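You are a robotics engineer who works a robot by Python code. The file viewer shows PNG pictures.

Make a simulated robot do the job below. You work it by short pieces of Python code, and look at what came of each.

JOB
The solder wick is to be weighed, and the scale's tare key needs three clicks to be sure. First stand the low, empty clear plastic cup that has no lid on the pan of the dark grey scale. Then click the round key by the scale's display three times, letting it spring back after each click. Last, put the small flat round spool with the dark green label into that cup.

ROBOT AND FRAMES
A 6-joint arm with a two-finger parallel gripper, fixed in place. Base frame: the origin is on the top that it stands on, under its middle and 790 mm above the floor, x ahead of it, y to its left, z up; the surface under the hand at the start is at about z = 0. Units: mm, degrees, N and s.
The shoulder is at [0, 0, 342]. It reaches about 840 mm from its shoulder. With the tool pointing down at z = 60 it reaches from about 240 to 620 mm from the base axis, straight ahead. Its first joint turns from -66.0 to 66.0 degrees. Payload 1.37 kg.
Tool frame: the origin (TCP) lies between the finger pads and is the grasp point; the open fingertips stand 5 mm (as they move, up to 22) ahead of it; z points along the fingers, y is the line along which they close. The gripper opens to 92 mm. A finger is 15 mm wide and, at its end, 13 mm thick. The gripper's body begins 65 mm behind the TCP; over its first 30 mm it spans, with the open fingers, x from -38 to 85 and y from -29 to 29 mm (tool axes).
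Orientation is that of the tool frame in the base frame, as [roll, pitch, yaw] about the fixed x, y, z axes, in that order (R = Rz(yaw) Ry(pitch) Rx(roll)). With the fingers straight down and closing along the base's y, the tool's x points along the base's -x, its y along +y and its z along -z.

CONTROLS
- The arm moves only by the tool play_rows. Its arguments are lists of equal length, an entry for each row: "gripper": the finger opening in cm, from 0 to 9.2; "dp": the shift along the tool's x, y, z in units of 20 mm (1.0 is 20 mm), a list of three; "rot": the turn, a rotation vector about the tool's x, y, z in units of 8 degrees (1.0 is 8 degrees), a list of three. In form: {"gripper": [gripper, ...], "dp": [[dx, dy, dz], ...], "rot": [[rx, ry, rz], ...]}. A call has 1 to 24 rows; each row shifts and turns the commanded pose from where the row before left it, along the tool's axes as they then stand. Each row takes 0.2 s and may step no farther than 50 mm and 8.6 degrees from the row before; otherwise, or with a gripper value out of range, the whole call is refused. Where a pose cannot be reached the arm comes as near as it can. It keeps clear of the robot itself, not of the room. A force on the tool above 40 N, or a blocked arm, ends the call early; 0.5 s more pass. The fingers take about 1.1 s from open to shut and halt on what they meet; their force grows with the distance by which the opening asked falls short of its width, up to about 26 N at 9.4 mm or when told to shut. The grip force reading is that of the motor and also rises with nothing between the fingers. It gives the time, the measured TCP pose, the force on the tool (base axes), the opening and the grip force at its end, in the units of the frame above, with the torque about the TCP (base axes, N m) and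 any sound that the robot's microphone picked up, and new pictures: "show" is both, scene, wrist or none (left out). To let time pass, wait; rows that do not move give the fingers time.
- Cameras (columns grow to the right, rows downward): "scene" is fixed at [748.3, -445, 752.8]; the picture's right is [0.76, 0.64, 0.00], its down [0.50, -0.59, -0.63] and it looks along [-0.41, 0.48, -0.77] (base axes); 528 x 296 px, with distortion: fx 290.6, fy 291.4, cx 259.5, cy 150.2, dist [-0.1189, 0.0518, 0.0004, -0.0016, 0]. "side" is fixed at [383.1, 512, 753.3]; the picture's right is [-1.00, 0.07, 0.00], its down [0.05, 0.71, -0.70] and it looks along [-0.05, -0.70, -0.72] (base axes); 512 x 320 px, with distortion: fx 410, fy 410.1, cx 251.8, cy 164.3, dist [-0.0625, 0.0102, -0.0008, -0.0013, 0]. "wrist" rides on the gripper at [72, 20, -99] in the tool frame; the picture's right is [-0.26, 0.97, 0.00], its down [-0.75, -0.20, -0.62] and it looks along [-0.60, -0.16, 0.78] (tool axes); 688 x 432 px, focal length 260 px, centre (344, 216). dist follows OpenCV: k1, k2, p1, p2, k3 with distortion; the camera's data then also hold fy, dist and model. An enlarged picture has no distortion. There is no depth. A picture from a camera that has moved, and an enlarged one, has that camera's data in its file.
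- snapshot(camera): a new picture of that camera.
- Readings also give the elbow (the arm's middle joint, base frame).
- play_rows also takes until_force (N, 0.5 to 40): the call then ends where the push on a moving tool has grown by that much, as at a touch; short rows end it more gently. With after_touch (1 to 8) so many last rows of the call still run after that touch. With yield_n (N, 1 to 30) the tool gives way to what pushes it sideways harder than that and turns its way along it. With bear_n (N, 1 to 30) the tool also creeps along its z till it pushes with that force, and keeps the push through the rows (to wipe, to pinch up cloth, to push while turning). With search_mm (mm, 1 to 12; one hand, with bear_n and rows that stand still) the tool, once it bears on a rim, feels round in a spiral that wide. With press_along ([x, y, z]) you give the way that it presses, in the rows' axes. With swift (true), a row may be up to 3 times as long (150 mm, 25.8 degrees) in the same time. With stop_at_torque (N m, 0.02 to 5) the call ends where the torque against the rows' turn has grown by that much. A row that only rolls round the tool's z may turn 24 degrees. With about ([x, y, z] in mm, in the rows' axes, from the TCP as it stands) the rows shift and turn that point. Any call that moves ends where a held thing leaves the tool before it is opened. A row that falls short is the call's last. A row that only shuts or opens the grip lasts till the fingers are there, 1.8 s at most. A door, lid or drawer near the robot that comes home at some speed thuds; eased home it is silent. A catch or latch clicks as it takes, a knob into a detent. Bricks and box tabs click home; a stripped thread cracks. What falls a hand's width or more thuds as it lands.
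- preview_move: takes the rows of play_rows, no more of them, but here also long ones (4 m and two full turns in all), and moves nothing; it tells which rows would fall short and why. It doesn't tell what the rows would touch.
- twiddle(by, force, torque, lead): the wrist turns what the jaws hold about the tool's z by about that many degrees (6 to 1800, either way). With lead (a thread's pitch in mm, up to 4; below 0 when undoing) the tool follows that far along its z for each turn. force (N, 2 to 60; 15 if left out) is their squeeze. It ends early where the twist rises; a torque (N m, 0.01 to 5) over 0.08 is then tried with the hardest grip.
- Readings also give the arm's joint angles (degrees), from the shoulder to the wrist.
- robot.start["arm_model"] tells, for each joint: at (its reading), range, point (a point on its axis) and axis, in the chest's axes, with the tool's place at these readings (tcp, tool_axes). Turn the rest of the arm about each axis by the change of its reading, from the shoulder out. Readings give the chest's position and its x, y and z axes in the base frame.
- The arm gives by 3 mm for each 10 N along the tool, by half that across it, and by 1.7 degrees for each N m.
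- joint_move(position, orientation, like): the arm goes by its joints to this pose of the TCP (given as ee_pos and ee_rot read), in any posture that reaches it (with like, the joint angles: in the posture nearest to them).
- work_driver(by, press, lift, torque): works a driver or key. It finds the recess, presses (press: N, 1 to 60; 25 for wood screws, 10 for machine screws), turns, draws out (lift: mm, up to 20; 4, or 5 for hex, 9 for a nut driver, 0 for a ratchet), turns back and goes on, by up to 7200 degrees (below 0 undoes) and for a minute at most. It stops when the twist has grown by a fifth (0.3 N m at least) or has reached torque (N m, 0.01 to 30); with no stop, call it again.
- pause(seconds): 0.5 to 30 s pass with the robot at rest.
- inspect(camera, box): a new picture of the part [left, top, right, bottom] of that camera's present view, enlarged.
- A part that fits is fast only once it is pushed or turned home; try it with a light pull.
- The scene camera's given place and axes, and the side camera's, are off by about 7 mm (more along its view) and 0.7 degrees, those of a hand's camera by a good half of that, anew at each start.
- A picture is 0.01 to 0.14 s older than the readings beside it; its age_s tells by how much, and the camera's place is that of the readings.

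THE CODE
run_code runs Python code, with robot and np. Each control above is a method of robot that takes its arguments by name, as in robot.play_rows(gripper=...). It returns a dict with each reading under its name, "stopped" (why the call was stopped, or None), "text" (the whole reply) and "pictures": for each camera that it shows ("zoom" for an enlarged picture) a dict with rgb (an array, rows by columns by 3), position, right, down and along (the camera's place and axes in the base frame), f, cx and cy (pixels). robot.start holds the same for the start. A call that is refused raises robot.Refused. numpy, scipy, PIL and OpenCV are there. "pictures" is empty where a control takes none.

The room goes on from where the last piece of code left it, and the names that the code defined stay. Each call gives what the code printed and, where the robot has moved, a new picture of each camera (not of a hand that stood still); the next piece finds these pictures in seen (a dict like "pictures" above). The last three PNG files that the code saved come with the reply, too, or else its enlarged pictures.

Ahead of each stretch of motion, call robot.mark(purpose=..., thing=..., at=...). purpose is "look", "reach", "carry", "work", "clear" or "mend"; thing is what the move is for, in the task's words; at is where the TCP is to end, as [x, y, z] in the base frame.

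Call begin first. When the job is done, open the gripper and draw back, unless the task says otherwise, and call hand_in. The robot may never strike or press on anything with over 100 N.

Request:
begin()

```text
The code runs in /workdir/runs/start0.
clock: 0.0
ee_pos: [338.1, 66.4, 269.0]
ee_rot: [-180.0, 0.0, 180.0]
contact_force: [0.1, 0.3, 0.1]
wrist_torque: [-0.03, 0.02, 0.02]
grip_width: 92.1
grasp_force: 0.1
joint angles: [-11.0, 19.7, 0.0, 123.0, 0.0, 37.2, 11.0]
elbow: [146.4, 29.2, 669.5]
chest position: [0.2, -1.4, 342.7]
chest axes: [[1.0, 0.0, 0.0], [0.0, 1.0, 0.0], [0.0, 0.0, 1.0]]
at 0 s; pictures: scene, wrist, side
```

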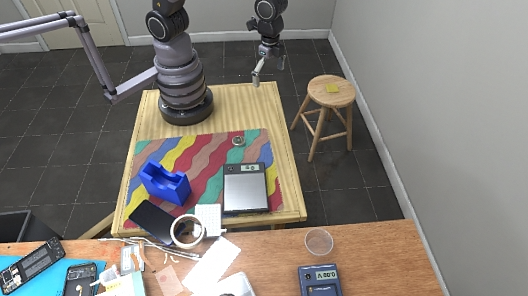

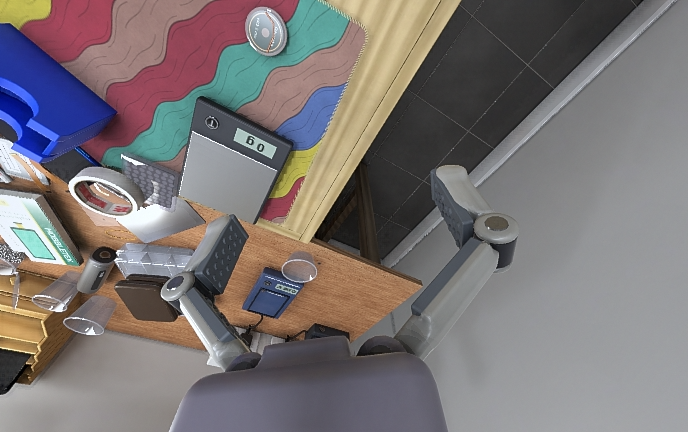

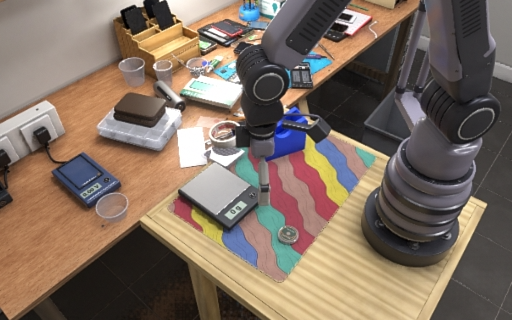

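```python
import numpy as np, cv2
from PIL import Image
print(robot.start.keys())
for k,v in robot.start['pictures'].items():
    print(k,{a:b for a,b in v.items() if a!='rgb'})
print(robot.start['arm_model'])
def zoom(cam,box,name):
    r=robot.inspect(camera=cam,box=box)
    p=r['pictures']['zoom']
    Image.fromarray(p['rgb']).save(name)
    print(name,p['rgb'].shape,{a:b for a,b in p.items() if a!='rgb'})
    return p
z1=zoom('side',[40,130,200,250],'z1.png')
z2=zoom('side',[160,150,320,270],'z2.png')
z3=zoom('scene',[200,120,360,296],'z3.png')
```

```text
dict_keys(['stopped', 'text', 'clock', 'ee_pos', 'ee_rot', 'contact_force', 'wrist_torque', 'grip_width', 'grasp_force', 'joint angles', 'elbow', 'chest position', 'chest axes', 'pictures', 'arm_model'])
scene {'position': array([ 748.3, -445. ,  752.8]), 'right': array([0.7648, 0.6442, 0.    ]), 'down': array([ 0.4981, -0.5914, -0.6341]), 'along': array([-0.4085,  0.485 , -0.7732]), 'f': 290.6, 'cx': 259.5, 'cy': 150.2, 'fy': 291.4, 'dist': array([-0.1189,  0.0518,  0.0004, -0.0016,  0.    ]), 'model': 'radial', 'age_s': 0.085}
wrist {'position': array([264.9,  85.1, 368.7]), 'right': array([ 2.640e-01,  9.646e-01, -7.000e-04]), 'down': array([ 0.7533, -0.2057,  0.6247]), 'along': array([ 0.6024, -0.1653, -0.7809]), 'f': 260.1, 'cx': 344.0, 'cy': 216.0, 'age_s': 0.034}
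side {'position': array([383.1, 512. , 753.3]), 'right': array([-0.9972,  0.0748,  0.    ]), 'down': array([ 0.0535,  0.7131, -0.6991]), 'along': array([-0.0523, -0.6971, -0.7151]), 'f': 410.0, 'cx': 251.8, 'cy': 164.3, 'fy': 410.1, 'dist': array([-0.0625,  0.0102, -0.0008, -0.0013,  0.    ]), 'model': 'radial', 'age_s': 0.104}
{'at': [-11.0, 19.73, 0.0, 123.04, 0.0, 37.23, 11.0], 'range': [[-64.0, 64.0], [-84.0, 118.0], [0.0, 0.0], [2.0, 147.0], [-164.0, 164.0], [-115.0, 115.0], [-172.0, 172.0]], 'point': [[0.0, 0.0, -122.0], [0.0, 0.0, 0.0], [35.6, 6.9, 101.2], [146.9, 28.6, 327.1], [224.3, 43.6, 273.8], [338.0, 65.7, 121.3], [338.0, 65.7, 53.3]], 'axis': [[0.0, 0.0, -1.0], [-0.1908, 0.9816, 0.0], [0.0, 0.0, 0.0], [-0.1908, 0.9816, 0.0], [0.5939, 0.1155, -0.7962], [-0.1908, 0.9816, 0.0], [0.0, 0.0, -1.0]], 'slides': [False, False, False, False, False, False, False], 'tcp': [338.0, 65.7, -72.7], 'tool_axes': [[-1.0, 0.0, 0.0], [0.0, 1.0, 0.0], [0.0, 0.0, -1.0]]}
z1.png (320, 512, 3) {'position': array([383.1, 512. , 753.3]), 'right': array([-0.9972,  0.0748,  0.    ]), 'down': array([ 0.0535,  0.7131, -0.6991]), 'along': array([-0.0523, -0.6971, -0.7151]), 'f': 1074.9, 'cx': 606.3, 'cy': 90.9, 'age_s': 0.104}
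z2.png (320, 512, 3) {'position': array([383.1, 512. , 753.3]), 'right': array([-0.9972,  0.0748,  0.    ]), 'down': array([ 0.0535,  0.7131, -0.6991]), 'along': array([-0.0523, -0.6971, -0.7151]), 'f': 1086.2, 'cx': 287.3, 'cy': 37.7, 'age_s': 0.104}
z3.png (296, 528, 3) {'position': array([ 748.3, -445. ,  752.8]), 'right': array([0.7648, 0.6442, 0.    ]), 'down': array([ 0.4981, -0.5914, -0.6341]), 'along': array([-0.4085,  0.485 , -0.7732]), 'f': 472.9, 'cx': 228.4, 'cy': 49.7, 'age_s': 0.085}
at 0 s; pictures: z1.png, z2.png, z3.png
```

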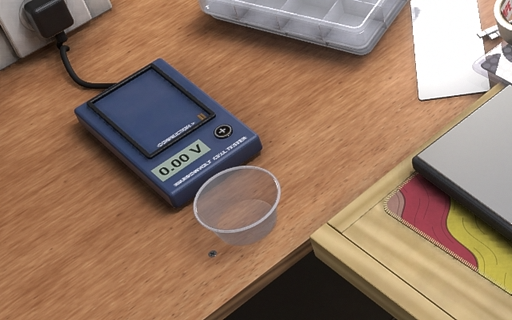

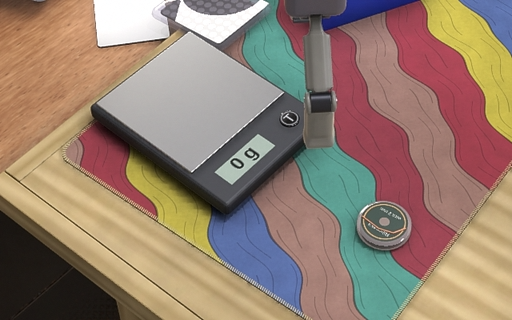

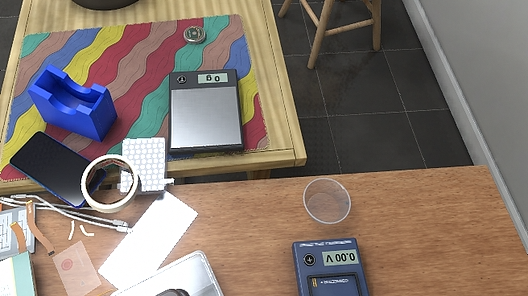

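```python
z4=zoom('side',[105,40,225,115],'z4.png')
z5=zoom('side',[258,215,322,255],'z5.png')
z6=zoom('side',[78,185,150,230],'z6.png')
```

```text
z4.png (320, 512, 3) {'position': array([383.1, 512. , 753.3]), 'right': array([-0.9972,  0.0748,  0.    ]), 'down': array([ 0.0535,  0.7131, -0.6991]), 'along': array([-0.0523, -0.6971, -0.7151]), 'f': 1717.7, 'cx': 623.1, 'cy': 526.6, 'age_s': 0.104}
z5.png (320, 512, 3) {'position': array([383.1, 512. , 753.3]), 'right': array([-0.9972,  0.0748,  0.    ]), 'down': array([ 0.0535,  0.7131, -0.6991]), 'along': array([-0.0523, -0.6971, -0.7151]), 'f': 3247.3, 'cx': -48.3, 'cy': -402.3, 'age_s': 0.104}
z6.png (320, 512, 3) {'position': array([383.1, 512. , 753.3]), 'right': array([-0.9972,  0.0748,  0.    ]), 'down': array([ 0.0535,  0.7131, -0.6991]), 'along': array([-0.0523, -0.6971, -0.7151]), 'f': 2849.8, 'cx': 1221.3, 'cy': -143.4, 'age_s': 0.104}
at 0 s; pictures: z4.png, z5.png, z6.png
```

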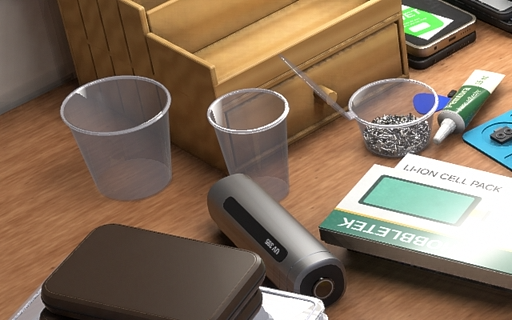

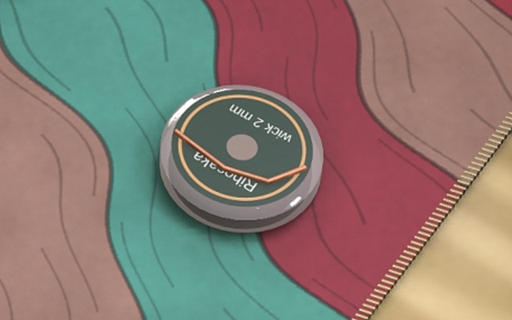

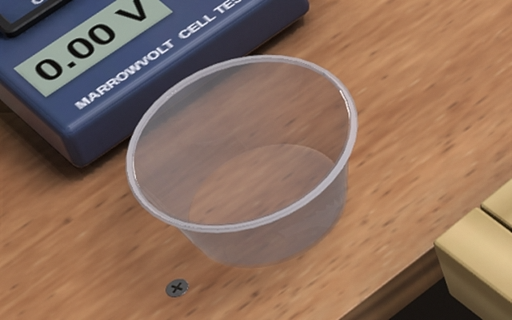

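```python
z7=zoom('scene',[280,218,360,263],'z7.png')
z8=zoom('scene',[200,128,290,178],'z8.png')
z9=zoom('scene',[190,155,300,220],'z9.png')
```

```text
z7.png (296, 528, 3) {'position': array([ 748.3, -445. ,  752.8]), 'right': array([0.7648, 0.6442, 0.    ]), 'down': array([ 0.4981, -0.5914, -0.6341]), 'along': array([-0.4085,  0.485 , -0.7732]), 'f': 1793.2, 'cx': -120.2, 'cy': -419.9, 'age_s': 0.085}
z8.png (296, 528, 3) {'position': array([ 748.3, -445. ,  752.8]), 'right': array([0.7648, 0.6442, 0.    ]), 'down': array([ 0.4981, -0.5914, -0.6341]), 'along': array([-0.4085,  0.485 , -0.7732]), 'f': 1699.2, 'cx': 349.3, 'cy': 131.6, 'age_s': 0.085}
z9.png (296, 528, 3) {'position': array([ 748.3, -445. ,  752.8]), 'right': array([0.7648, 0.6442, 0.    ]), 'down': array([ 0.4981, -0.5914, -0.6341]), 'along': array([-0.4085,  0.485 , -0.7732]), 'f': 1311.5, 'cx': 330.2, 'cy': -21.8, 'age_s': 0.085}
at 0 s; pictures: z7.png, z8.png, z9.png
```

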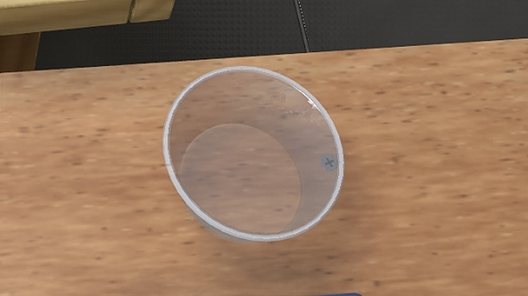

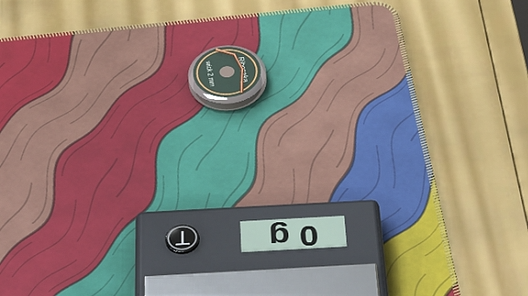

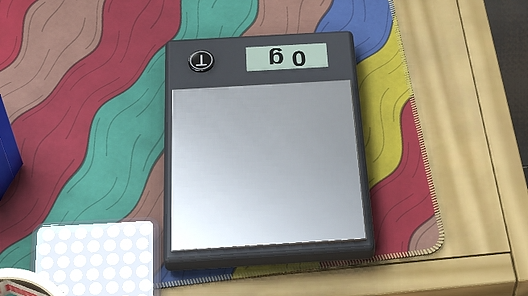

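```python
z10=zoom('wrist',[245,232,355,301],'z10.png')
z11=zoom('wrist',[150,85,330,235],'z11.png')
z12=zoom('wrist',[215,0,325,69],'z12.png')
```

```text
z10.png (432, 688, 3) {'position': array([264.9,  85.1, 368.7]), 'right': array([ 2.640e-01,  9.646e-01, -7.000e-04]), 'down': array([ 0.7533, -0.2057,  0.6247]), 'along': array([ 0.6024, -0.1653, -0.7809]), 'f': 1626.9, 'cx': 619.2, 'cy': -99.9, 'age_s': 0.034}
z11.png (432, 688, 3) {'position': array([264.9,  85.1, 368.7]), 'right': array([ 2.640e-01,  9.646e-01, -7.000e-04]), 'down': array([ 0.7533, -0.2057,  0.6247]), 'along': array([ 0.6024, -0.1653, -0.7809]), 'f': 749.2, 'cx': 643.5, 'cy': 377.3, 'age_s': 0.034}
z12.png (432, 688, 3) {'position': array([264.9,  85.1, 368.7]), 'right': array([ 2.640e-01,  9.646e-01, -7.000e-04]), 'down': array([ 0.7533, -0.2057,  0.6247]), 'along': array([ 0.6024, -0.1653, -0.7809]), 'f': 1626.9, 'cx': 806.8, 'cy': 1351.0, 'age_s': 0.034}
at 0 s; pictures: z10.png, z11.png, z12.png
```

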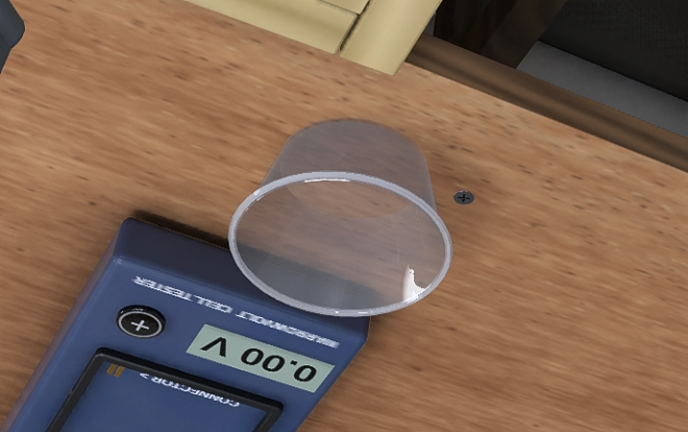

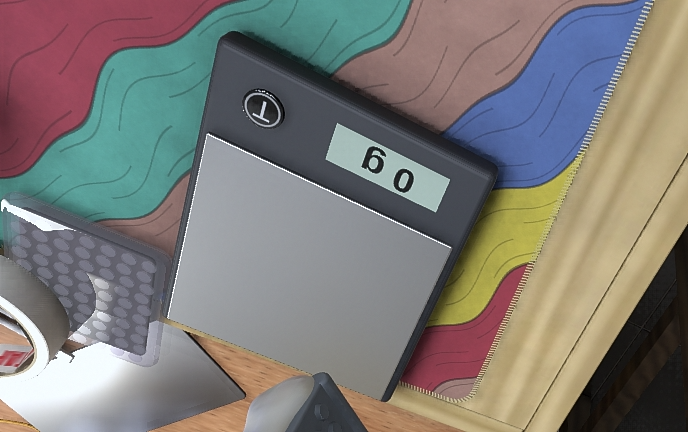

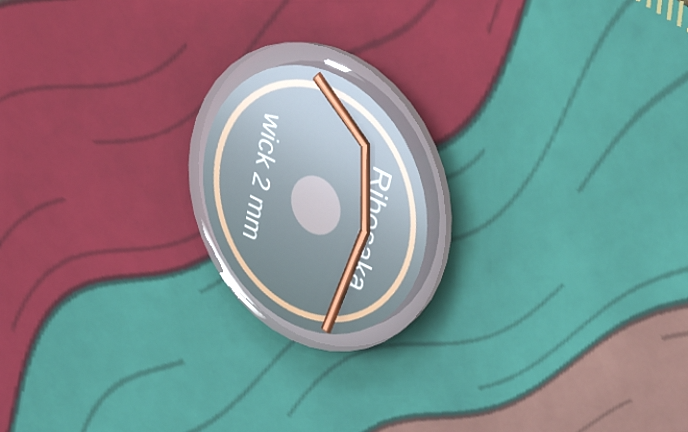

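```python
def ray(p,u,v):
    d=p['along']+p['right']*(u-p['cx'])/p['f']+p['down']*(v-p['cy'])/p['f']
    return np.array(p['position'],float),d/np.linalg.norm(d)
def tri(obs):
    A=np.zeros((3,3));b=np.zeros(3);rs=[]
    for p,u,v in obs:
        o,d=ray(p,u,v);M=np.eye(3)-np.outer(d,d);A+=M;b+=M@o;rs.append((o,M))
    x=np.linalg.solve(A,b)
    return x,[round(float(np.linalg.norm(M@(x-o))),1) for o,M in rs]
def onz(p,u,v,z):
    o,d=ray(p,u,v);return o+d*(z-o[2])/d[2]
def proj(p,X):
    d=np.array(X,float)-p['position'];a=d@p['along']
    return np.array([p['cx']+p['f']*(d@p['right'])/a,p['cy']+p['f']*(d@p['down'])/a]).T
OBS={
'spool':[(z5,241.5,147),(z8,227,71.5),(z12,315.5,204)],
'key':[(z2,289,118),(z8,182,238),(z11,263,108)],
'pan1':[(z2,283,94),(z9,172,89),(z11,207,134)],
'pan2':[(z2,191,171),(z9,351,81),(z11,451,247)],
'pan3':[(z2,97,102),(z9,366,238),(z11,386,401)],
'pan4':[(z2,189,32),(z9,171,250),(z11,168,319)],
'screw':[(z6,177,288),(z7,329,162),(z10,463,198)],
'cuprim':[(z6,241,143),(z7,253,153),(z10,340,244)],
'plus':[(z1,223,131),(z3,309.5,260),(z10,141,324)],
'disp0':[(z2,238,163),(z8,309,236),(z11,404,181)],
}
np.set_printoptions(precision=1,suppress=True)
for k,o in OBS.items():
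    x,r=tri(o);print(k,x,r,'| pairs',tri([o[0],o[1]])[0],tri([o[0],o[2]])[0],tri([o[1],o[2]])[0])
```

```text
spool [267.2   2.7  13. ] [3.1, 8.6, 9.4] | pairs [269.3   7.8  12.4] [261.9 -12.2 -13.1] [269.4   0.9  17.5]
key [ 336.6 -104.7   24.8] [3.6, 7.4, 9.2] | pairs [ 338.4 -100.1   22.5] [ 335.8 -127.3   -3.6] [ 337.9 -106.3   28.5]
pan1 [ 339.4 -134.4   25.8] [5.2, 6.5, 10.0] | pairs [ 340.6 -129.5   22. ] [ 339.5 -161.4   -6.2] [ 340.8 -136.5   30.9]
pan2 [424.9 -53.   23.4] [3.9, 8.9, 8.9] | pairs [426.4 -47.8  22.6] [424.9 -64.    9.7] [426.7 -54.6  26.3]
pan3 [ 508.2 -136.1   23.5] [4.6, 6.8, 6.4] | pairs [ 508.7 -132.5   21. ] [ 506.3 -140.    21.1] [ 510.5 -137.6   26.2]
pan4 [ 422.7 -219.4   25. ] [5.1, 6.0, 9.2] | pairs [ 423.8 -215.5   20.5] [ 423.4 -232.9   13.2] [ 423.9 -221.4   29.5]
screw [697.7 -85.4 -34.9] [6.5, 8.4, 8.1] | pairs [698.2 -80.4 -37.5] [696.4 -90.  -39. ] [699.9 -87.7 -30.6]
cuprim [ 672.6 -118.9   -0.5] [6.1, 8.2, 8.5] | pairs [ 673.5 -113.7   -3.3] [ 672.  -124.3   -5.2] [ 674.6 -121.1    3.8]
plus [ 702.  -210.4   -7.1] [6.5, 7.7, 8.5] | pairs [ 703.1 -206.   -11.6] [ 699.8 -213.9   -9.2] [ 703.8 -212.5   -2.1]
disp0 [385.3 -60.2  22. ] [4.4, 8.4, 8.9] | pairs [386.4 -55.   20.3] [384.8 -72.6   6.2] [387.5 -62.1  25.7]
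at 0 s; pictures: none, as the robot has not moved
```

```python
g1=zoom('side',[225,130,305,215],'g1.png')
g2=zoom('scene',[230,35,310,95],'g2.png')
g3=zoom('wrist',[140,140,540,390],'g3.png')
```

```text
g1.png (320, 512, 3) {'position': array([383.1, 512. , 753.3]), 'right': array([-1. ,  0.1,  0. ]), 'down': array([ 0.1,  0.7, -0.7]), 'along': array([-0.1, -0.7, -0.7]), 'f': 1539.4, 'cx': 206.1, 'cy': 128.9, 'age_s': 0.104}
g2.png (296, 528, 3) {'position': array([ 748.3, -445. ,  752.8]), 'right': array([0.8, 0.6, 0. ]), 'down': array([ 0.5, -0.6, -0.6]), 'along': array([-0.4,  0.5, -0.8]), 'f': 1384.7, 'cx': 212.1, 'cy': 559.6, 'age_s': 0.085}
g3.png (432, 688, 3) {'position': array([264.9,  85.1, 368.7]), 'right': array([ 0.3,  1. , -0. ]), 'down': array([ 0.8, -0.2,  0.6]), 'along': array([ 0.6, -0.2, -0.8]), 'f': 447.4, 'cx': 350.9, 'cy': 131.7, 'age_s': 0.034}
at 0 s; pictures: g1.png, g2.png, g3.png
```

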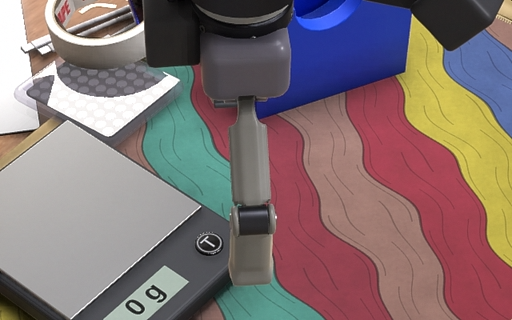

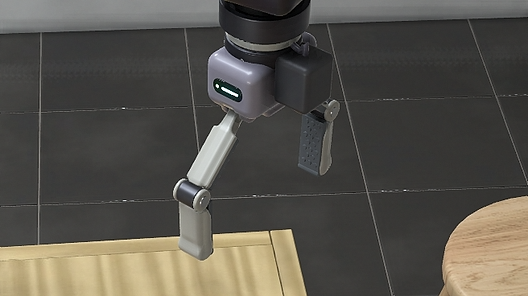

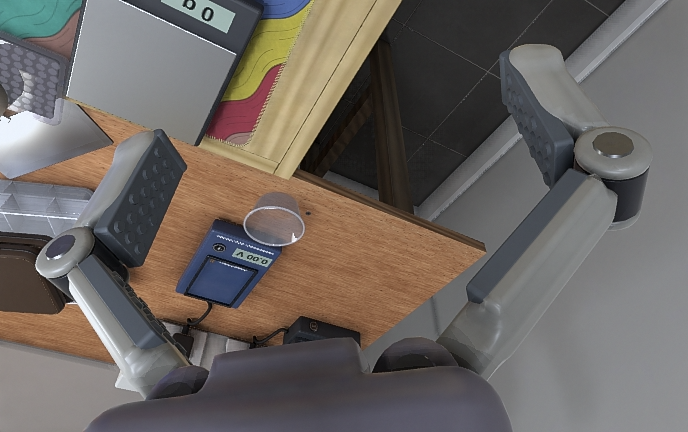

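```python
from scipy.spatial.transform import Rotation as Rot
np.set_printoptions(precision=2,suppress=True)
def Rm(rpy): return Rot.from_euler('xyz',rpy,degrees=True).as_matrix()
P0=np.array(robot.start['ee_pos']);R0=Rm(robot.start['ee_rot'])
def overlay(p,pts,name,sc=2,col=(255,0,0),crop=None):
    im=cv2.resize(p['rgb'],None,fx=sc,fy=sc,interpolation=cv2.INTER_CUBIC).copy()
    for X in pts:
        u,v=proj(p,X)
        cv2.circle(im,(int(round((u+.5)*sc-.5)),int(round((v+.5)*sc-.5))),2,col,-1)
    if crop is not None: im=im[crop[1]*sc:crop[3]*sc,crop[0]*sc:crop[2]*sc]
    Image.fromarray(im).save(name)
tips=[P0+R0@np.array([x,y,z]) for x in(-7.5,7.5) for y in(-46,46,-59,59) for z in(5,)]
overlay(g1,tips,'o1.png');overlay(g2,tips,'o2.png');overlay(g3,tips,'o3.png')
for t in tips: print(t,proj(g1,t),proj(g2,t),proj(g3,t))
```

```text
[345.6  20.4 264. ] [207.48 105.64] [197.36 260.59] [220.77 159.27]
[345.6 112.4 264. ] [224.43 263.47] [299.14 184.31] [520.5   95.33]
[345.6   7.4 264. ] [205.34  85.65] [182.02 272.09] [183.55 167.21]
[345.6 125.4 264. ] [227.1 288.4] [312.63 174.21] [568.8   85.03]
[330.6  20.4 264. ] [240.6  103.89] [176.97 249.6 ] [198.44 122.87]
[330.6 112.4 264. ] [260.88 261.34] [279.09 174.49] [518.45  49.25]
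[330.6   7.4 264. ] [238.03  83.95] [161.58 260.91] [159.07 131.93]
[330.6 125.4 264. ] [264.09 286.21] [292.63 164.53] [570.52  37.27]
at 0 s; pictures: o1.png, o2.png, o3.png
```

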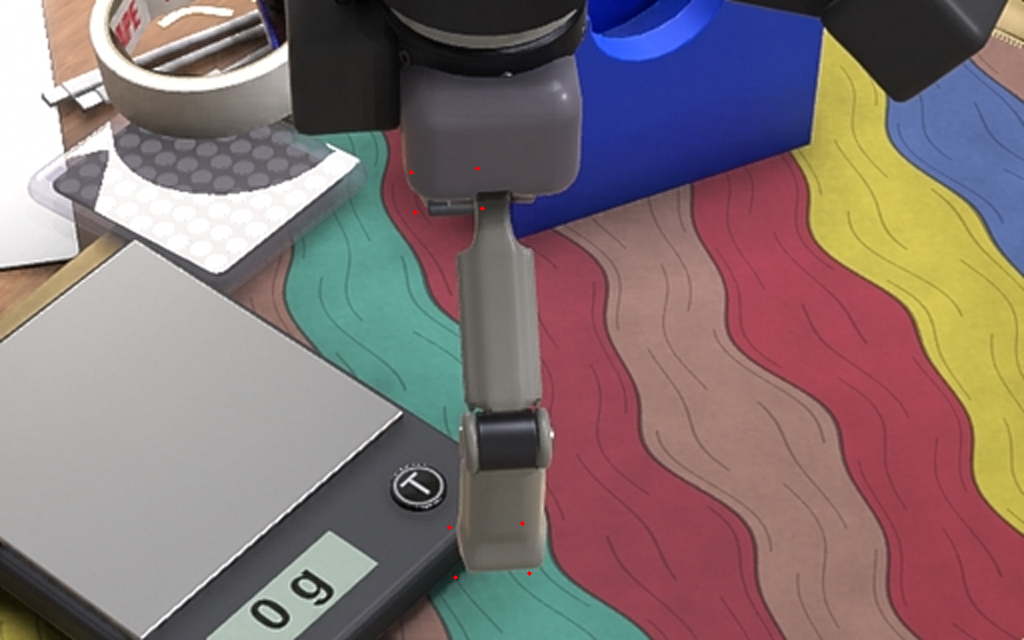

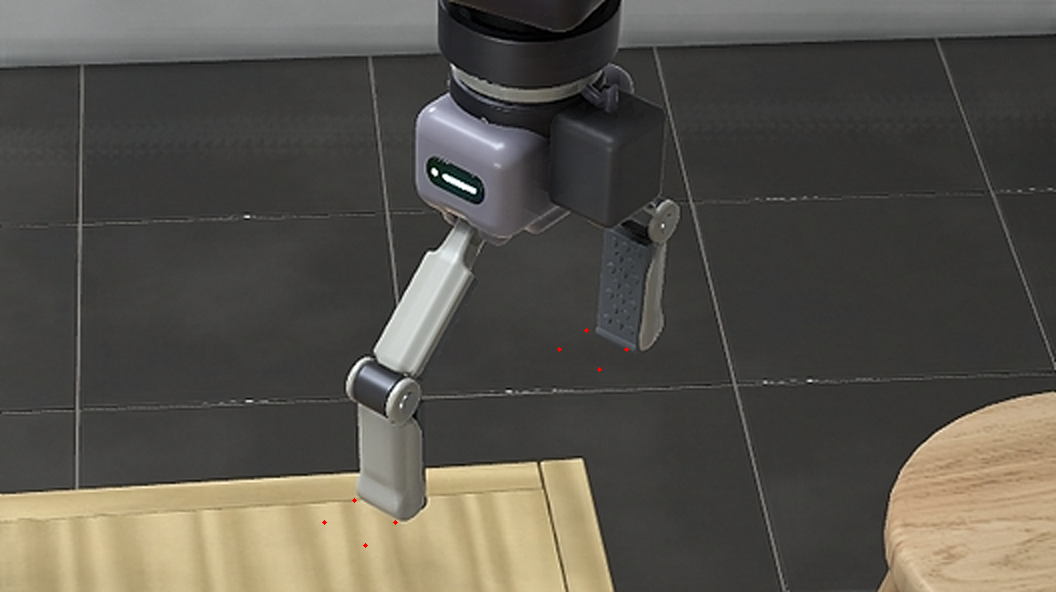

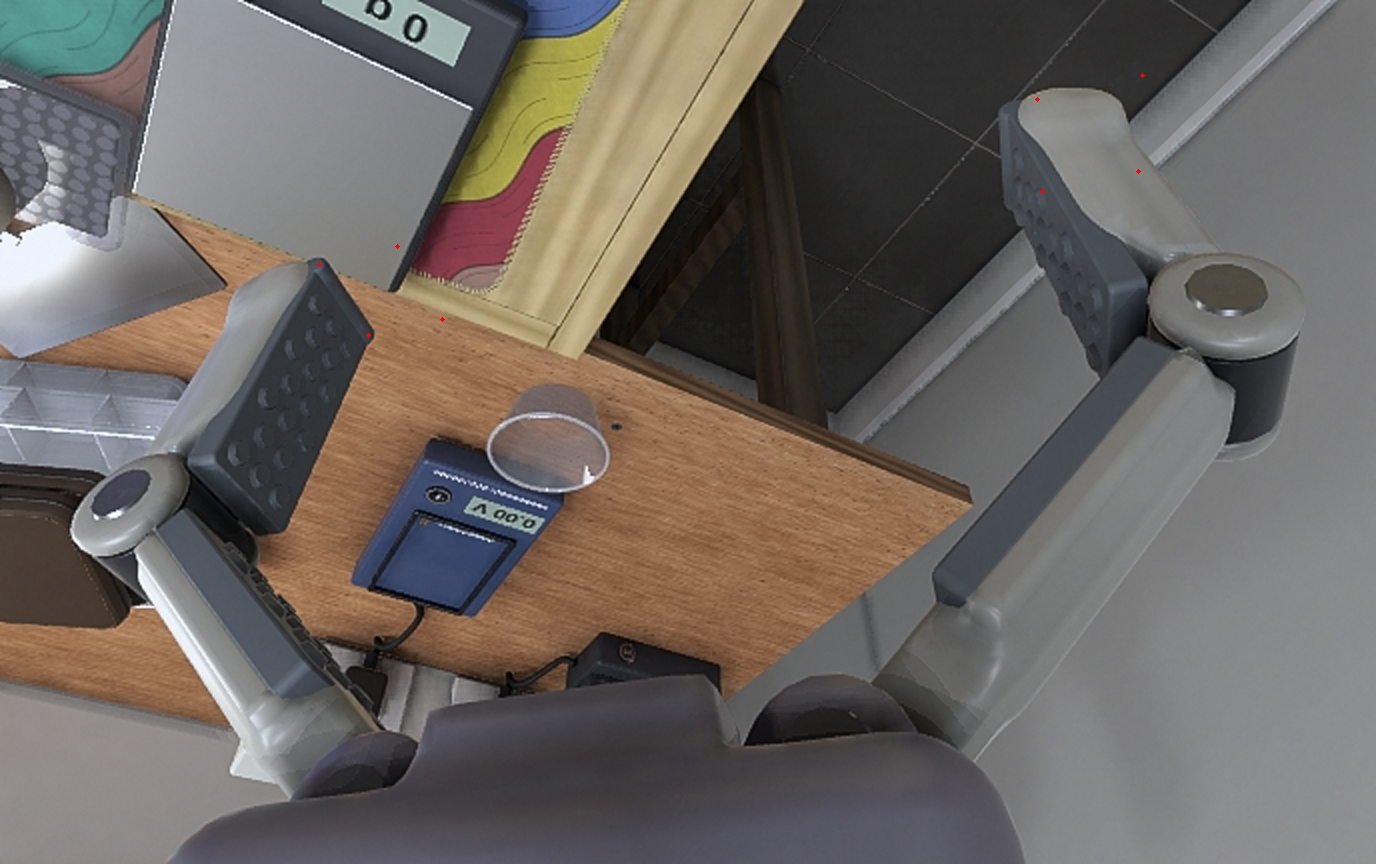

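```python
from scipy.optimize import least_squares
for p in (z1,z2,z4,z5,z6,g1): p['cam']='side'
for p in (z3,z7,z8,z9,g2): p['cam']='scene'
for p in (z10,z11,z12,g3): p['cam']='wrist';p['R']=R0;p['P']=P0
def corr(p,C):
    c=C[p['cam']];q=dict(p)
    if p['cam']=='wrist':
        dR=p['R']@Rot.from_rotvec(np.radians(c[3:])).as_matrix()@p['R'].T;dt=p['R']@c[:3]
    else:
        dR=Rot.from_rotvec(np.radians(c[3:])).as_matrix();dt=c[:3]
    q['position']=p['position']+dt
    for k in('right','down','along'):q[k]=dR@p[k]
    return q
FING=[('piv',1,-1,g3,61,246.5),('piv',1,1,g3,613,144.5),('piv',-1,-1,g2,202.3,200.3),('piv',-1,1,g2,332.3,109.8),('piv',1,1,g1,276,217.3),
('tip',1,-1,g3,160,130),('tip',-1,-1,g3,186.5,167),('tip',1,1,g3,501,53),('tip',-1,1,g3,502,99),('tip',1,1,g2,298.5,165),('tip',-1,1,g2,317,175)]
def bundle(OBS,FING,zfix={},verbose=True):
    names=list(OBS);X0=np.concatenate([tri(OBS[k])[0] for k in names])
    def un(x):
        C={'side':x[0:6],'scene':x[6:12],'wrist':x[12:18]};F={'piv':x[18:21],'tip':x[21:24]}
        return C,F,dict(zip(names,x[24:].reshape(-1,3)))
    def res(x):
        C,F,X=un(x);r=[]
        r+=list(C['side']/[5,5,5,.5,.5,.5])+list(C['scene']/[5,5,5,.5,.5,.5])+list(C['wrist']/[4,4,4,.4,.4,.4])
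        r+=list((F['tip']-[7.5,46,5])/[.7,3,1.5])
        for k in names:
            for p,u,v in OBS[k]: r+=list((proj(corr(p,C),X[k])-[u,v])/max(.8,p['f']/1400))
            if k in zfix: r.append((X[k][2]-zfix[k][0])/zfix[k][1])
        for k,sx,sy,p,u,v in FING:
            Rr=p.get('R',R0);Pp=p.get('P',P0)
            r+=list((proj(corr(p,C),Pp+Rr@(F[k]*[sx,sy,1]))-[u,v])/(1.2 if k=='piv' else 2))
        zs=[X[k][2] for k in('pan1','pan2','pan3','pan4')]
        r+=list((np.array(zs)-np.mean(zs))/.3)
        return np.array(r)
    s=least_squares(res,np.r_[np.zeros(18),10,55,-28,7.5,46,5,X0],loss='soft_l1')
    C,F,X=un(s.x)
    if verbose:
        print('cost',s.cost,C,F)
        for k in names: print(k,X[k],[list(np.round(proj(corr(p,C),X[k])-[u,v],1)) for p,u,v in OBS[k]])
        for k,sx,sy,p,u,v in FING: print(k,sx,sy,p['cam'],proj(corr(p,C),p.get('P',P0)+p.get('R',R0)@(F[k]*[sx,sy,1]))-[u,v])
    return C,F,X
np.set_printoptions(precision=2,suppress=True,legacy='1.25')
C,F,X=bundle(OBS,FING)
```

```text
cost 21.709822325379335 {'side': array([ 2.39,  5.12,  2.93, -0.25, -0.15, -0.  ]), 'scene': array([-0.81, -0.36, -9.84,  0.22,  0.05,  0.81]), 'wrist': array([-4.11,  6.07,  5.98, -0.09, -0.23, -0.29])} {'piv': array([  8.28,  55.88, -34.36]), 'tip': array([ 7.29, 46.62,  4.29])}
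spool [268.49   1.41   8.77] [[0.1, 0.1], [-0.1, -0.0], [0.0, 0.0]]
key [ 338.81 -105.92   20.6 ] [[0.7, 0.4], [-0.2, 0.0], [-0.0, 0.4]]
pan1 [ 342.15 -136.38   22.24] [[0.4, -2.2], [0.2, 0.6], [0.4, -0.2]]
pan2 [426.53 -52.58  22.08] [[0.2, 0.4], [-0.7, -1.0], [-0.1, 1.2]]
pan3 [ 510.49 -135.93   22.24] [[-0.9, 1.1], [0.6, -0.2], [-5.7, -0.4]]
pan4 [ 426.36 -220.23   22.24] [[0.1, -0.5], [0.6, 0.3], [-0.0, -0.4]]
screw [697.78 -82.2  -33.11] [[0.2, -0.8], [-0.1, 0.2], [0.3, -0.1]]
cuprim [ 673.35 -115.95    0.41] [[1.3, -0.2], [-0.5, 0.5], [0.7, 0.4]]
plus [ 703.39 -206.75   -5.69] [[-0.4, 0.0], [-0.2, -0.3], [-0.2, -0.2]]
disp0 [387.63 -60.44  19.55] [[-1.2, 0.1], [0.2, -0.4], [-0.3, -0.3]]
piv 1 -1 wrist [0.02 0.77]
piv 1 1 wrist [-0.3  -0.48]
piv -1 -1 scene [-0.28  0.14]
piv -1 1 scene [ 0.46 -0.05]
piv 1 1 side [-0.07 -0.04]
tip 1 -1 wrist [ 1.19 -0.3 ]
tip -1 -1 wrist [-0.21 -0.62]
tip 1 1 wrist [-0.25 -0.3 ]
tip -1 1 wrist [1.82 0.71]
tip 1 1 scene [-1.03  0.14]
tip -1 1 scene [ 0.06 -0.15]
at 0 s; pictures: none, as the robot has not moved
```

```python
def circ(c,r,n=72):
    a=np.linspace(0,2*np.pi,n,endpoint=False);return np.c_[c[0]+r*np.cos(a),c[1]+r*np.sin(a),np.full(n,c[2])]
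def fitcirc(obs,x0,C):
    def res(x):
        r=[]
        for p,pts in obs:
            q=corr(p,C)
            for u,v in pts:
                Y=onz(q,u,v,x[2]);r.append(np.hypot(*(Y[:2]-x[:2]))-x[3])
        return r
    s=least_squares(res,x0);return s.x,np.std(s.fun)
rim=[(z6,[(126,170),(357,115),(265,55),(215,233),(160,100),(320,195)]),(z7,[(163,140),(344,170),(243,66),(268,241)]),(z10,[(229,235),(452,255),(325,171),(355,317)])]
print('rim',fitcirc(rim,[673,-116,0,35],C))
bot=[(z6,[(275,144),(260,266),(347,190),(200,250)]),(z7,[(228,123),(300,195),(180,165),(275,140)]),(z10,[(355,119),(290,140),(420,150)])]
print('bot',fitcirc(bot,[673,-116,-33,25],C))
sp=[(z12,[(189,160),(453,230),(300,42),(340,351)])]
for z in(5,7,9):
    pts=np.array([onz(corr(z12,C),u,v,z) for u,v in sp[0][1]]);print(z,pts.mean(0),np.linalg.norm(pts[:,:2]-X['spool'][:2],axis=1))
print('side spool',[np.linalg.norm(onz(corr(z5,C),u,v,7)[:2]-X['spool'][:2]) for u,v in[(159,150),(324,160)]])
for nm,o in {'tablecorner':[(z6,437,243),(z3,306,160),(z10,396,72)],'matcorner':[(z2,64,152),(z9,440,246),(z11,470,397)],
 'testerA':[(z6,72,135),(z3,355,238),(z10,371,318)],'testerB':[(z1,257,136),(z3,293,243),(z10,114,256)]}.items():
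    print(nm,tri([(corr(p,C),u,v) for p,u,v in o]))
rimc=fitcirc(rim,[673,-116,0,35],C)[0];botc=fitcirc(bot,[673,-116,-33,25],C)[0]
pts=list(circ(rimc,rimc[3]))+list(circ(botc,botc[3]))
overlay(corr(z6,C),pts,'o1.png');overlay(corr(z10,C),pts,'o2.png')
overlay(corr(z5,C),list(circ([268.5,1.4,8.8],20))+list(circ([268.5,1.4,0],20)),'o3.png')
```

```text
rim (array([ 672.87, -115.24,    1.81,   38.3 ]), 0.4060661068823517)
bot (array([ 672.8 , -115.49,  -32.97,   26.65]), 0.3193929538748961)
5 [268.18   1.84   5.  ] [22.98 23.67 22.51 22.96]
7 [268.19   2.34   7.  ] [22.42 24.   22.53 22.69]
9 [268.19   2.84   9.  ] [21.86 24.32 22.56 22.44]
side spool [22.77186323696449, 22.930958662291005]
tablecorner (array([605.48, -73.69,  -7.42]), [1.0, 1.0, 1.8])
matcorner (array([540.64, -98.67,  -2.32]), [2.5, 0.8, 2.8])
testerA (array([ 737.16, -131.74,  -14.08]), [3.3, 1.6, 3.3])
testerB (array([ 670.28, -201.83,   -9.95]), [0.7, 0.3, 0.6])
at 0 s; pictures: o1.png, o2.png, o3.png
```

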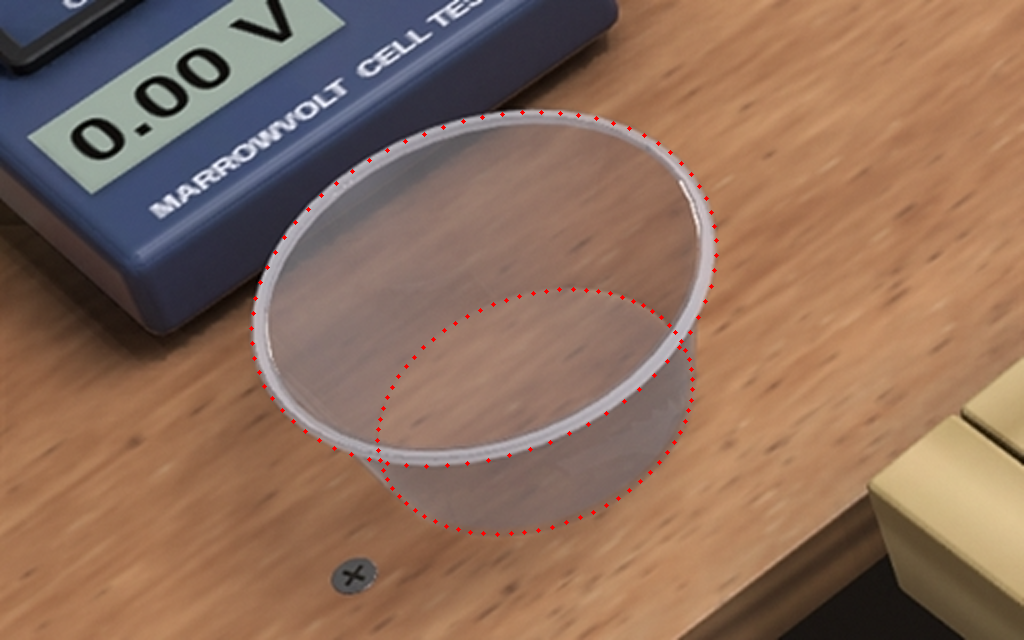

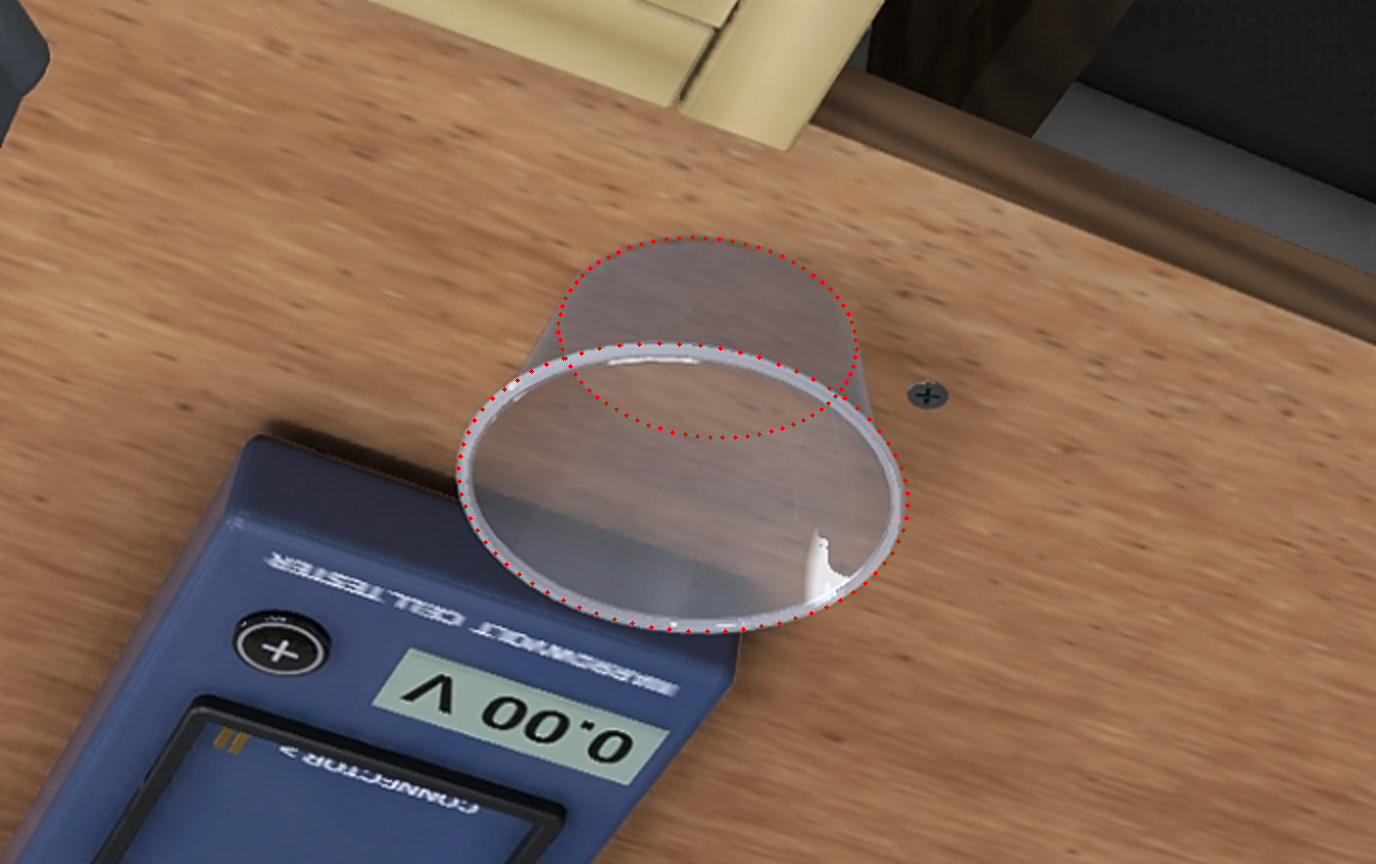

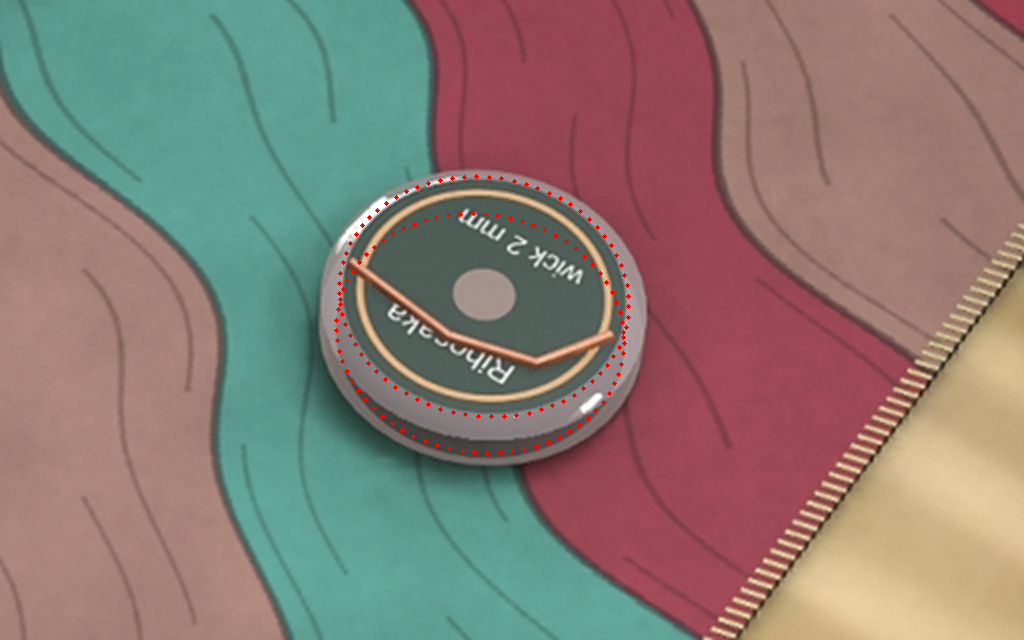

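```python
from scipy.spatial.transform import Slerp
from scipy.interpolate import CubicSpline
def toolR(az,tilt):
    # az: heading of the hand (deg), tilt: fingers lean outward along that heading
    return Rot.from_euler('z',az,degrees=True).as_matrix()@Rot.from_euler('y',-tilt,degrees=True).as_matrix()@np.diag([-1.,1,-1])
ST={'P':P0.copy(),'R':R0.copy(),'g':9.2}
def rows_from(poses,grips):
    P,R=ST['P'],ST['R'];dp=[];rot=[]
    for Pn,Rn in poses:
        dp.append([float(a) for a in R.T@(Pn-P)/20]);rot.append([float(a) for a in np.degrees(Rot.from_matrix(R.T@Rn).as_rotvec())/8]);P,R=Pn,Rn
    return dict(gripper=[float(g) for g in grips],dp=dp,rot=rot)
def bez(cp,t):
    cp=[np.array(c,float) for c in cp]
    while len(cp)>1: cp=[a*(1-t)+b*t for a,b in zip(cp,cp[1:])]
    return cp[0]
def plan(ctrl,Rn,n,g=None,rwin=(0,1),gwin=(0,1)):
    cp=[ST['P']]+list(ctrl);T=np.linspace(0,1,400);pts=np.array([bez(cp,t) for t in T])
    L=np.r_[0,np.cumsum(np.linalg.norm(np.diff(pts,axis=0),axis=1))]
    sl=Slerp([0,1],Rot.from_matrix([ST['R'],Rn]));g=ST['g'] if g is None else g
    poses=[];gr=[]
    ease=lambda u:(lambda c:.35*c+.65*(1-np.cos(np.pi*c))/2)(float(np.clip(u,0,1)))
    for i in range(1,n+1):
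        u=i/n;s=ease(u)
        poses.append((np.array([np.interp(s*L[-1],L,pts[:,k]) for k in range(3)]),sl(min(1,ease((u-rwin[0])/(rwin[1]-rwin[0])))).as_matrix()))
        gr.append(ST['g']+(g-ST['g'])*float(np.clip((u-gwin[0])/(gwin[1]-gwin[0]),0,1)))
    return poses,gr
def info(rows): print('rows',len(rows['dp']),'max step',round(20*np.linalg.norm(rows['dp'],axis=1).max(),1),'max turn',round(8*np.linalg.norm(rows['rot'],axis=1).max(),1))
def run(poses,gr,**kw):
    rows=rows_from(poses,gr);info(rows)
    r=robot.play_rows(**rows,**kw);print(r['text'])
    ST['g']=gr[-1]
    if r['stopped'] is None: ST['P'],ST['R']=poses[-1]
    else: ST['P'],ST['R']=np.array(r['ee_pos']),Rm(r['ee_rot'])
    ST['last']=r
    print('err',np.array(r['ee_pos'])-poses[-1][0])
    return r
CUP=np.array([672.9,-115.3,1.8]);AZ=np.degrees(np.arctan2(CUP[1],CUP[0]))
for tilt in(18,22,25,28):
    Rg=toolR(AZ,tilt);G=CUP+3*Rg[:,2];PRE=G-70*Rg[:,2]
    rows=rows_from([(PRE,Rg),(G,Rg)],[9.2,9.2])
    print(tilt,G,PRE,robot.preview_move(**rows)['text'])
```

```text
18 [ 673.81 -115.46   -1.05] [ 652.49 -111.8    65.52] every row is in reach
22 [ 674.01 -115.49   -0.98] [ 648.16 -111.06   63.92] every row is in reach
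25 [ 674.15 -115.51   -0.92] [ 644.99 -110.52   62.52] every row is in reach
28 [ 674.29 -115.54   -0.85] [ 641.9  -109.99   60.96] every row is in reach
at 0 s; pictures: scene, wrist, side
```

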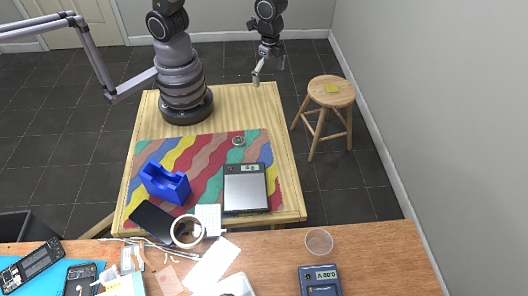

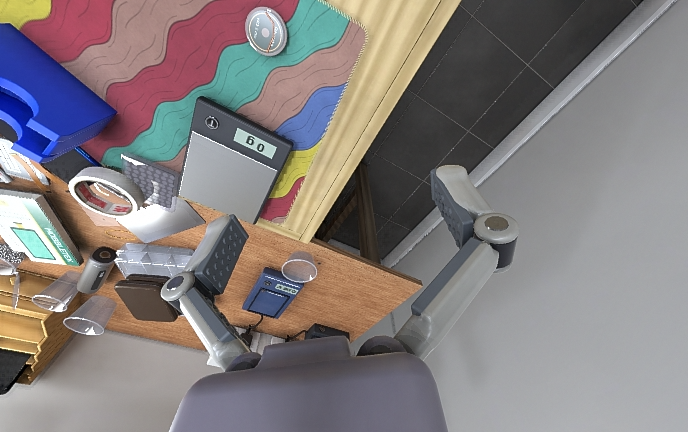

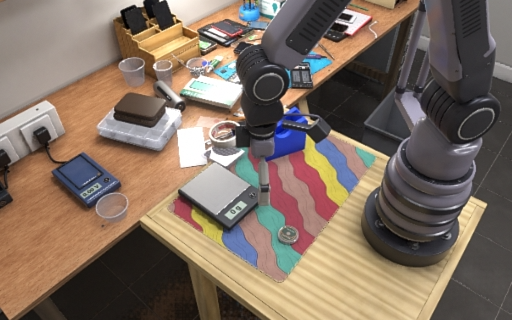

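```python
Rg=toolR(AZ,25);G=CUP+3*Rg[:,2];PRE=G-62*Rg[:,2]
poses,gr=plan([PRE-110*Rg[:,2],PRE],Rg,15,rwin=(0,.85))
print(robot.preview_move(**rows_from(poses,gr))['text'])
robot.mark(purpose='reach',thing='low, empty clear plastic cup',at=[float(a) for a in G])
r=run(poses,gr)
```

```text
every row is in reach
rows 15 max step 38.8 max turn 2.9
clock: 3.4
ee_pos: [646.4, -110.8, 57.6]
ee_rot: [-179.9, 24.8, 170.6]
contact_force: [-0.6, 0.0, 0.0]
wrist_torque: [0.01, 0.01, -0.01]
grip_width: 92.1
grasp_force: 0.1
joint angles: [9.8, 74.3, 0.0, 60.4, 0.1, 20.6, -0.5]
elbow: [348.5, -61.3, 408.5]
joints allow a turn about the tool's z of: [170.0, -170.0]
chest position: [0.2, -1.4, 342.7]
chest axes: [[1.0, 0.0, 0.0], [0.0, 1.0, 0.0], [0.0, 0.0, 1.0]]
err [-1.92  0.29  2.33]
at 3 s; pictures: scene, wrist, side
```

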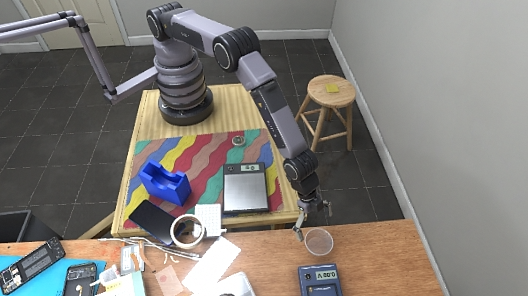

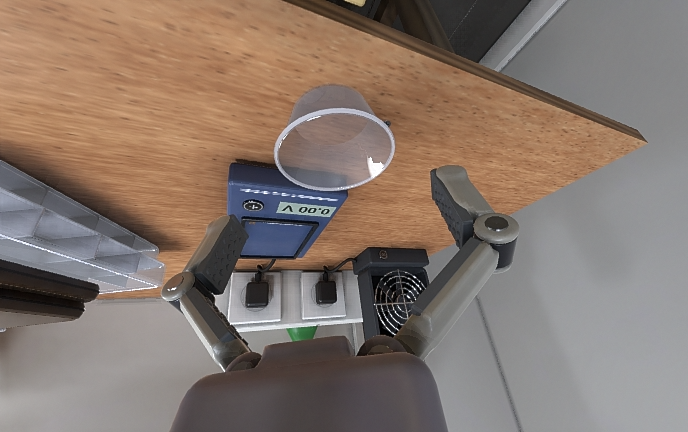

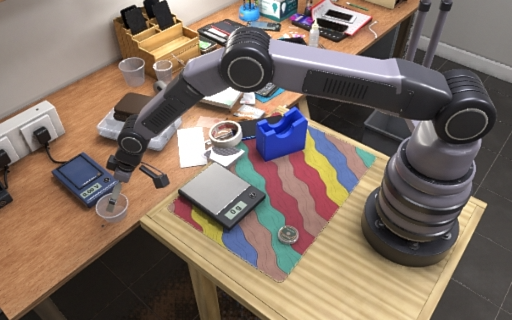

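```python
def now():
    r=robot.snapshot(camera='wrist');return r
r=now();print(r.keys());print(r['text'])
def wz(box,name):
    r=robot.inspect(camera='wrist',box=box);p=r['pictures']['zoom'];p['cam']='wrist'
    rr=r if 'ee_pos' in r else ST['last']
    p['P']=np.array(rr['ee_pos']);p['R']=Rm(rr['ee_rot']);Image.fromarray(p['rgb']).save(name);return p
def fz(cam,box,name):
    p=robot.inspect(camera=cam,box=box)['pictures']['zoom'];p['cam']=cam
    p['P']=np.array(ST['last']['ee_pos']);p['R']=Rm(ST['last']['ee_rot']);Image.fromarray(p['rgb']).save(name);return p
w1=wz([210,75,450,226],'w1.png')
print(w1['R'].T@(w1['position']-w1['P']), R0.T@(z10['position']-P0))
overlay(corr(w1,C),list(circ(rimc,rimc[3]))+list(circ(botc,botc[3]))+[X['plus'],X['screw']],'o1.png')
s1=fz('scene',[275,195,355,260],'s1.png');s2=fz('side',[80,160,170,230],'s2.png')
```

```text
dict_keys(['stopped', 'text', 'taken', 'pictures'])
taken
[ 71.11  17.57 -98.65] [ 73.2  18.7 -99.7]
at 3 s; pictures: o1.png, s1.png, s2.png
```

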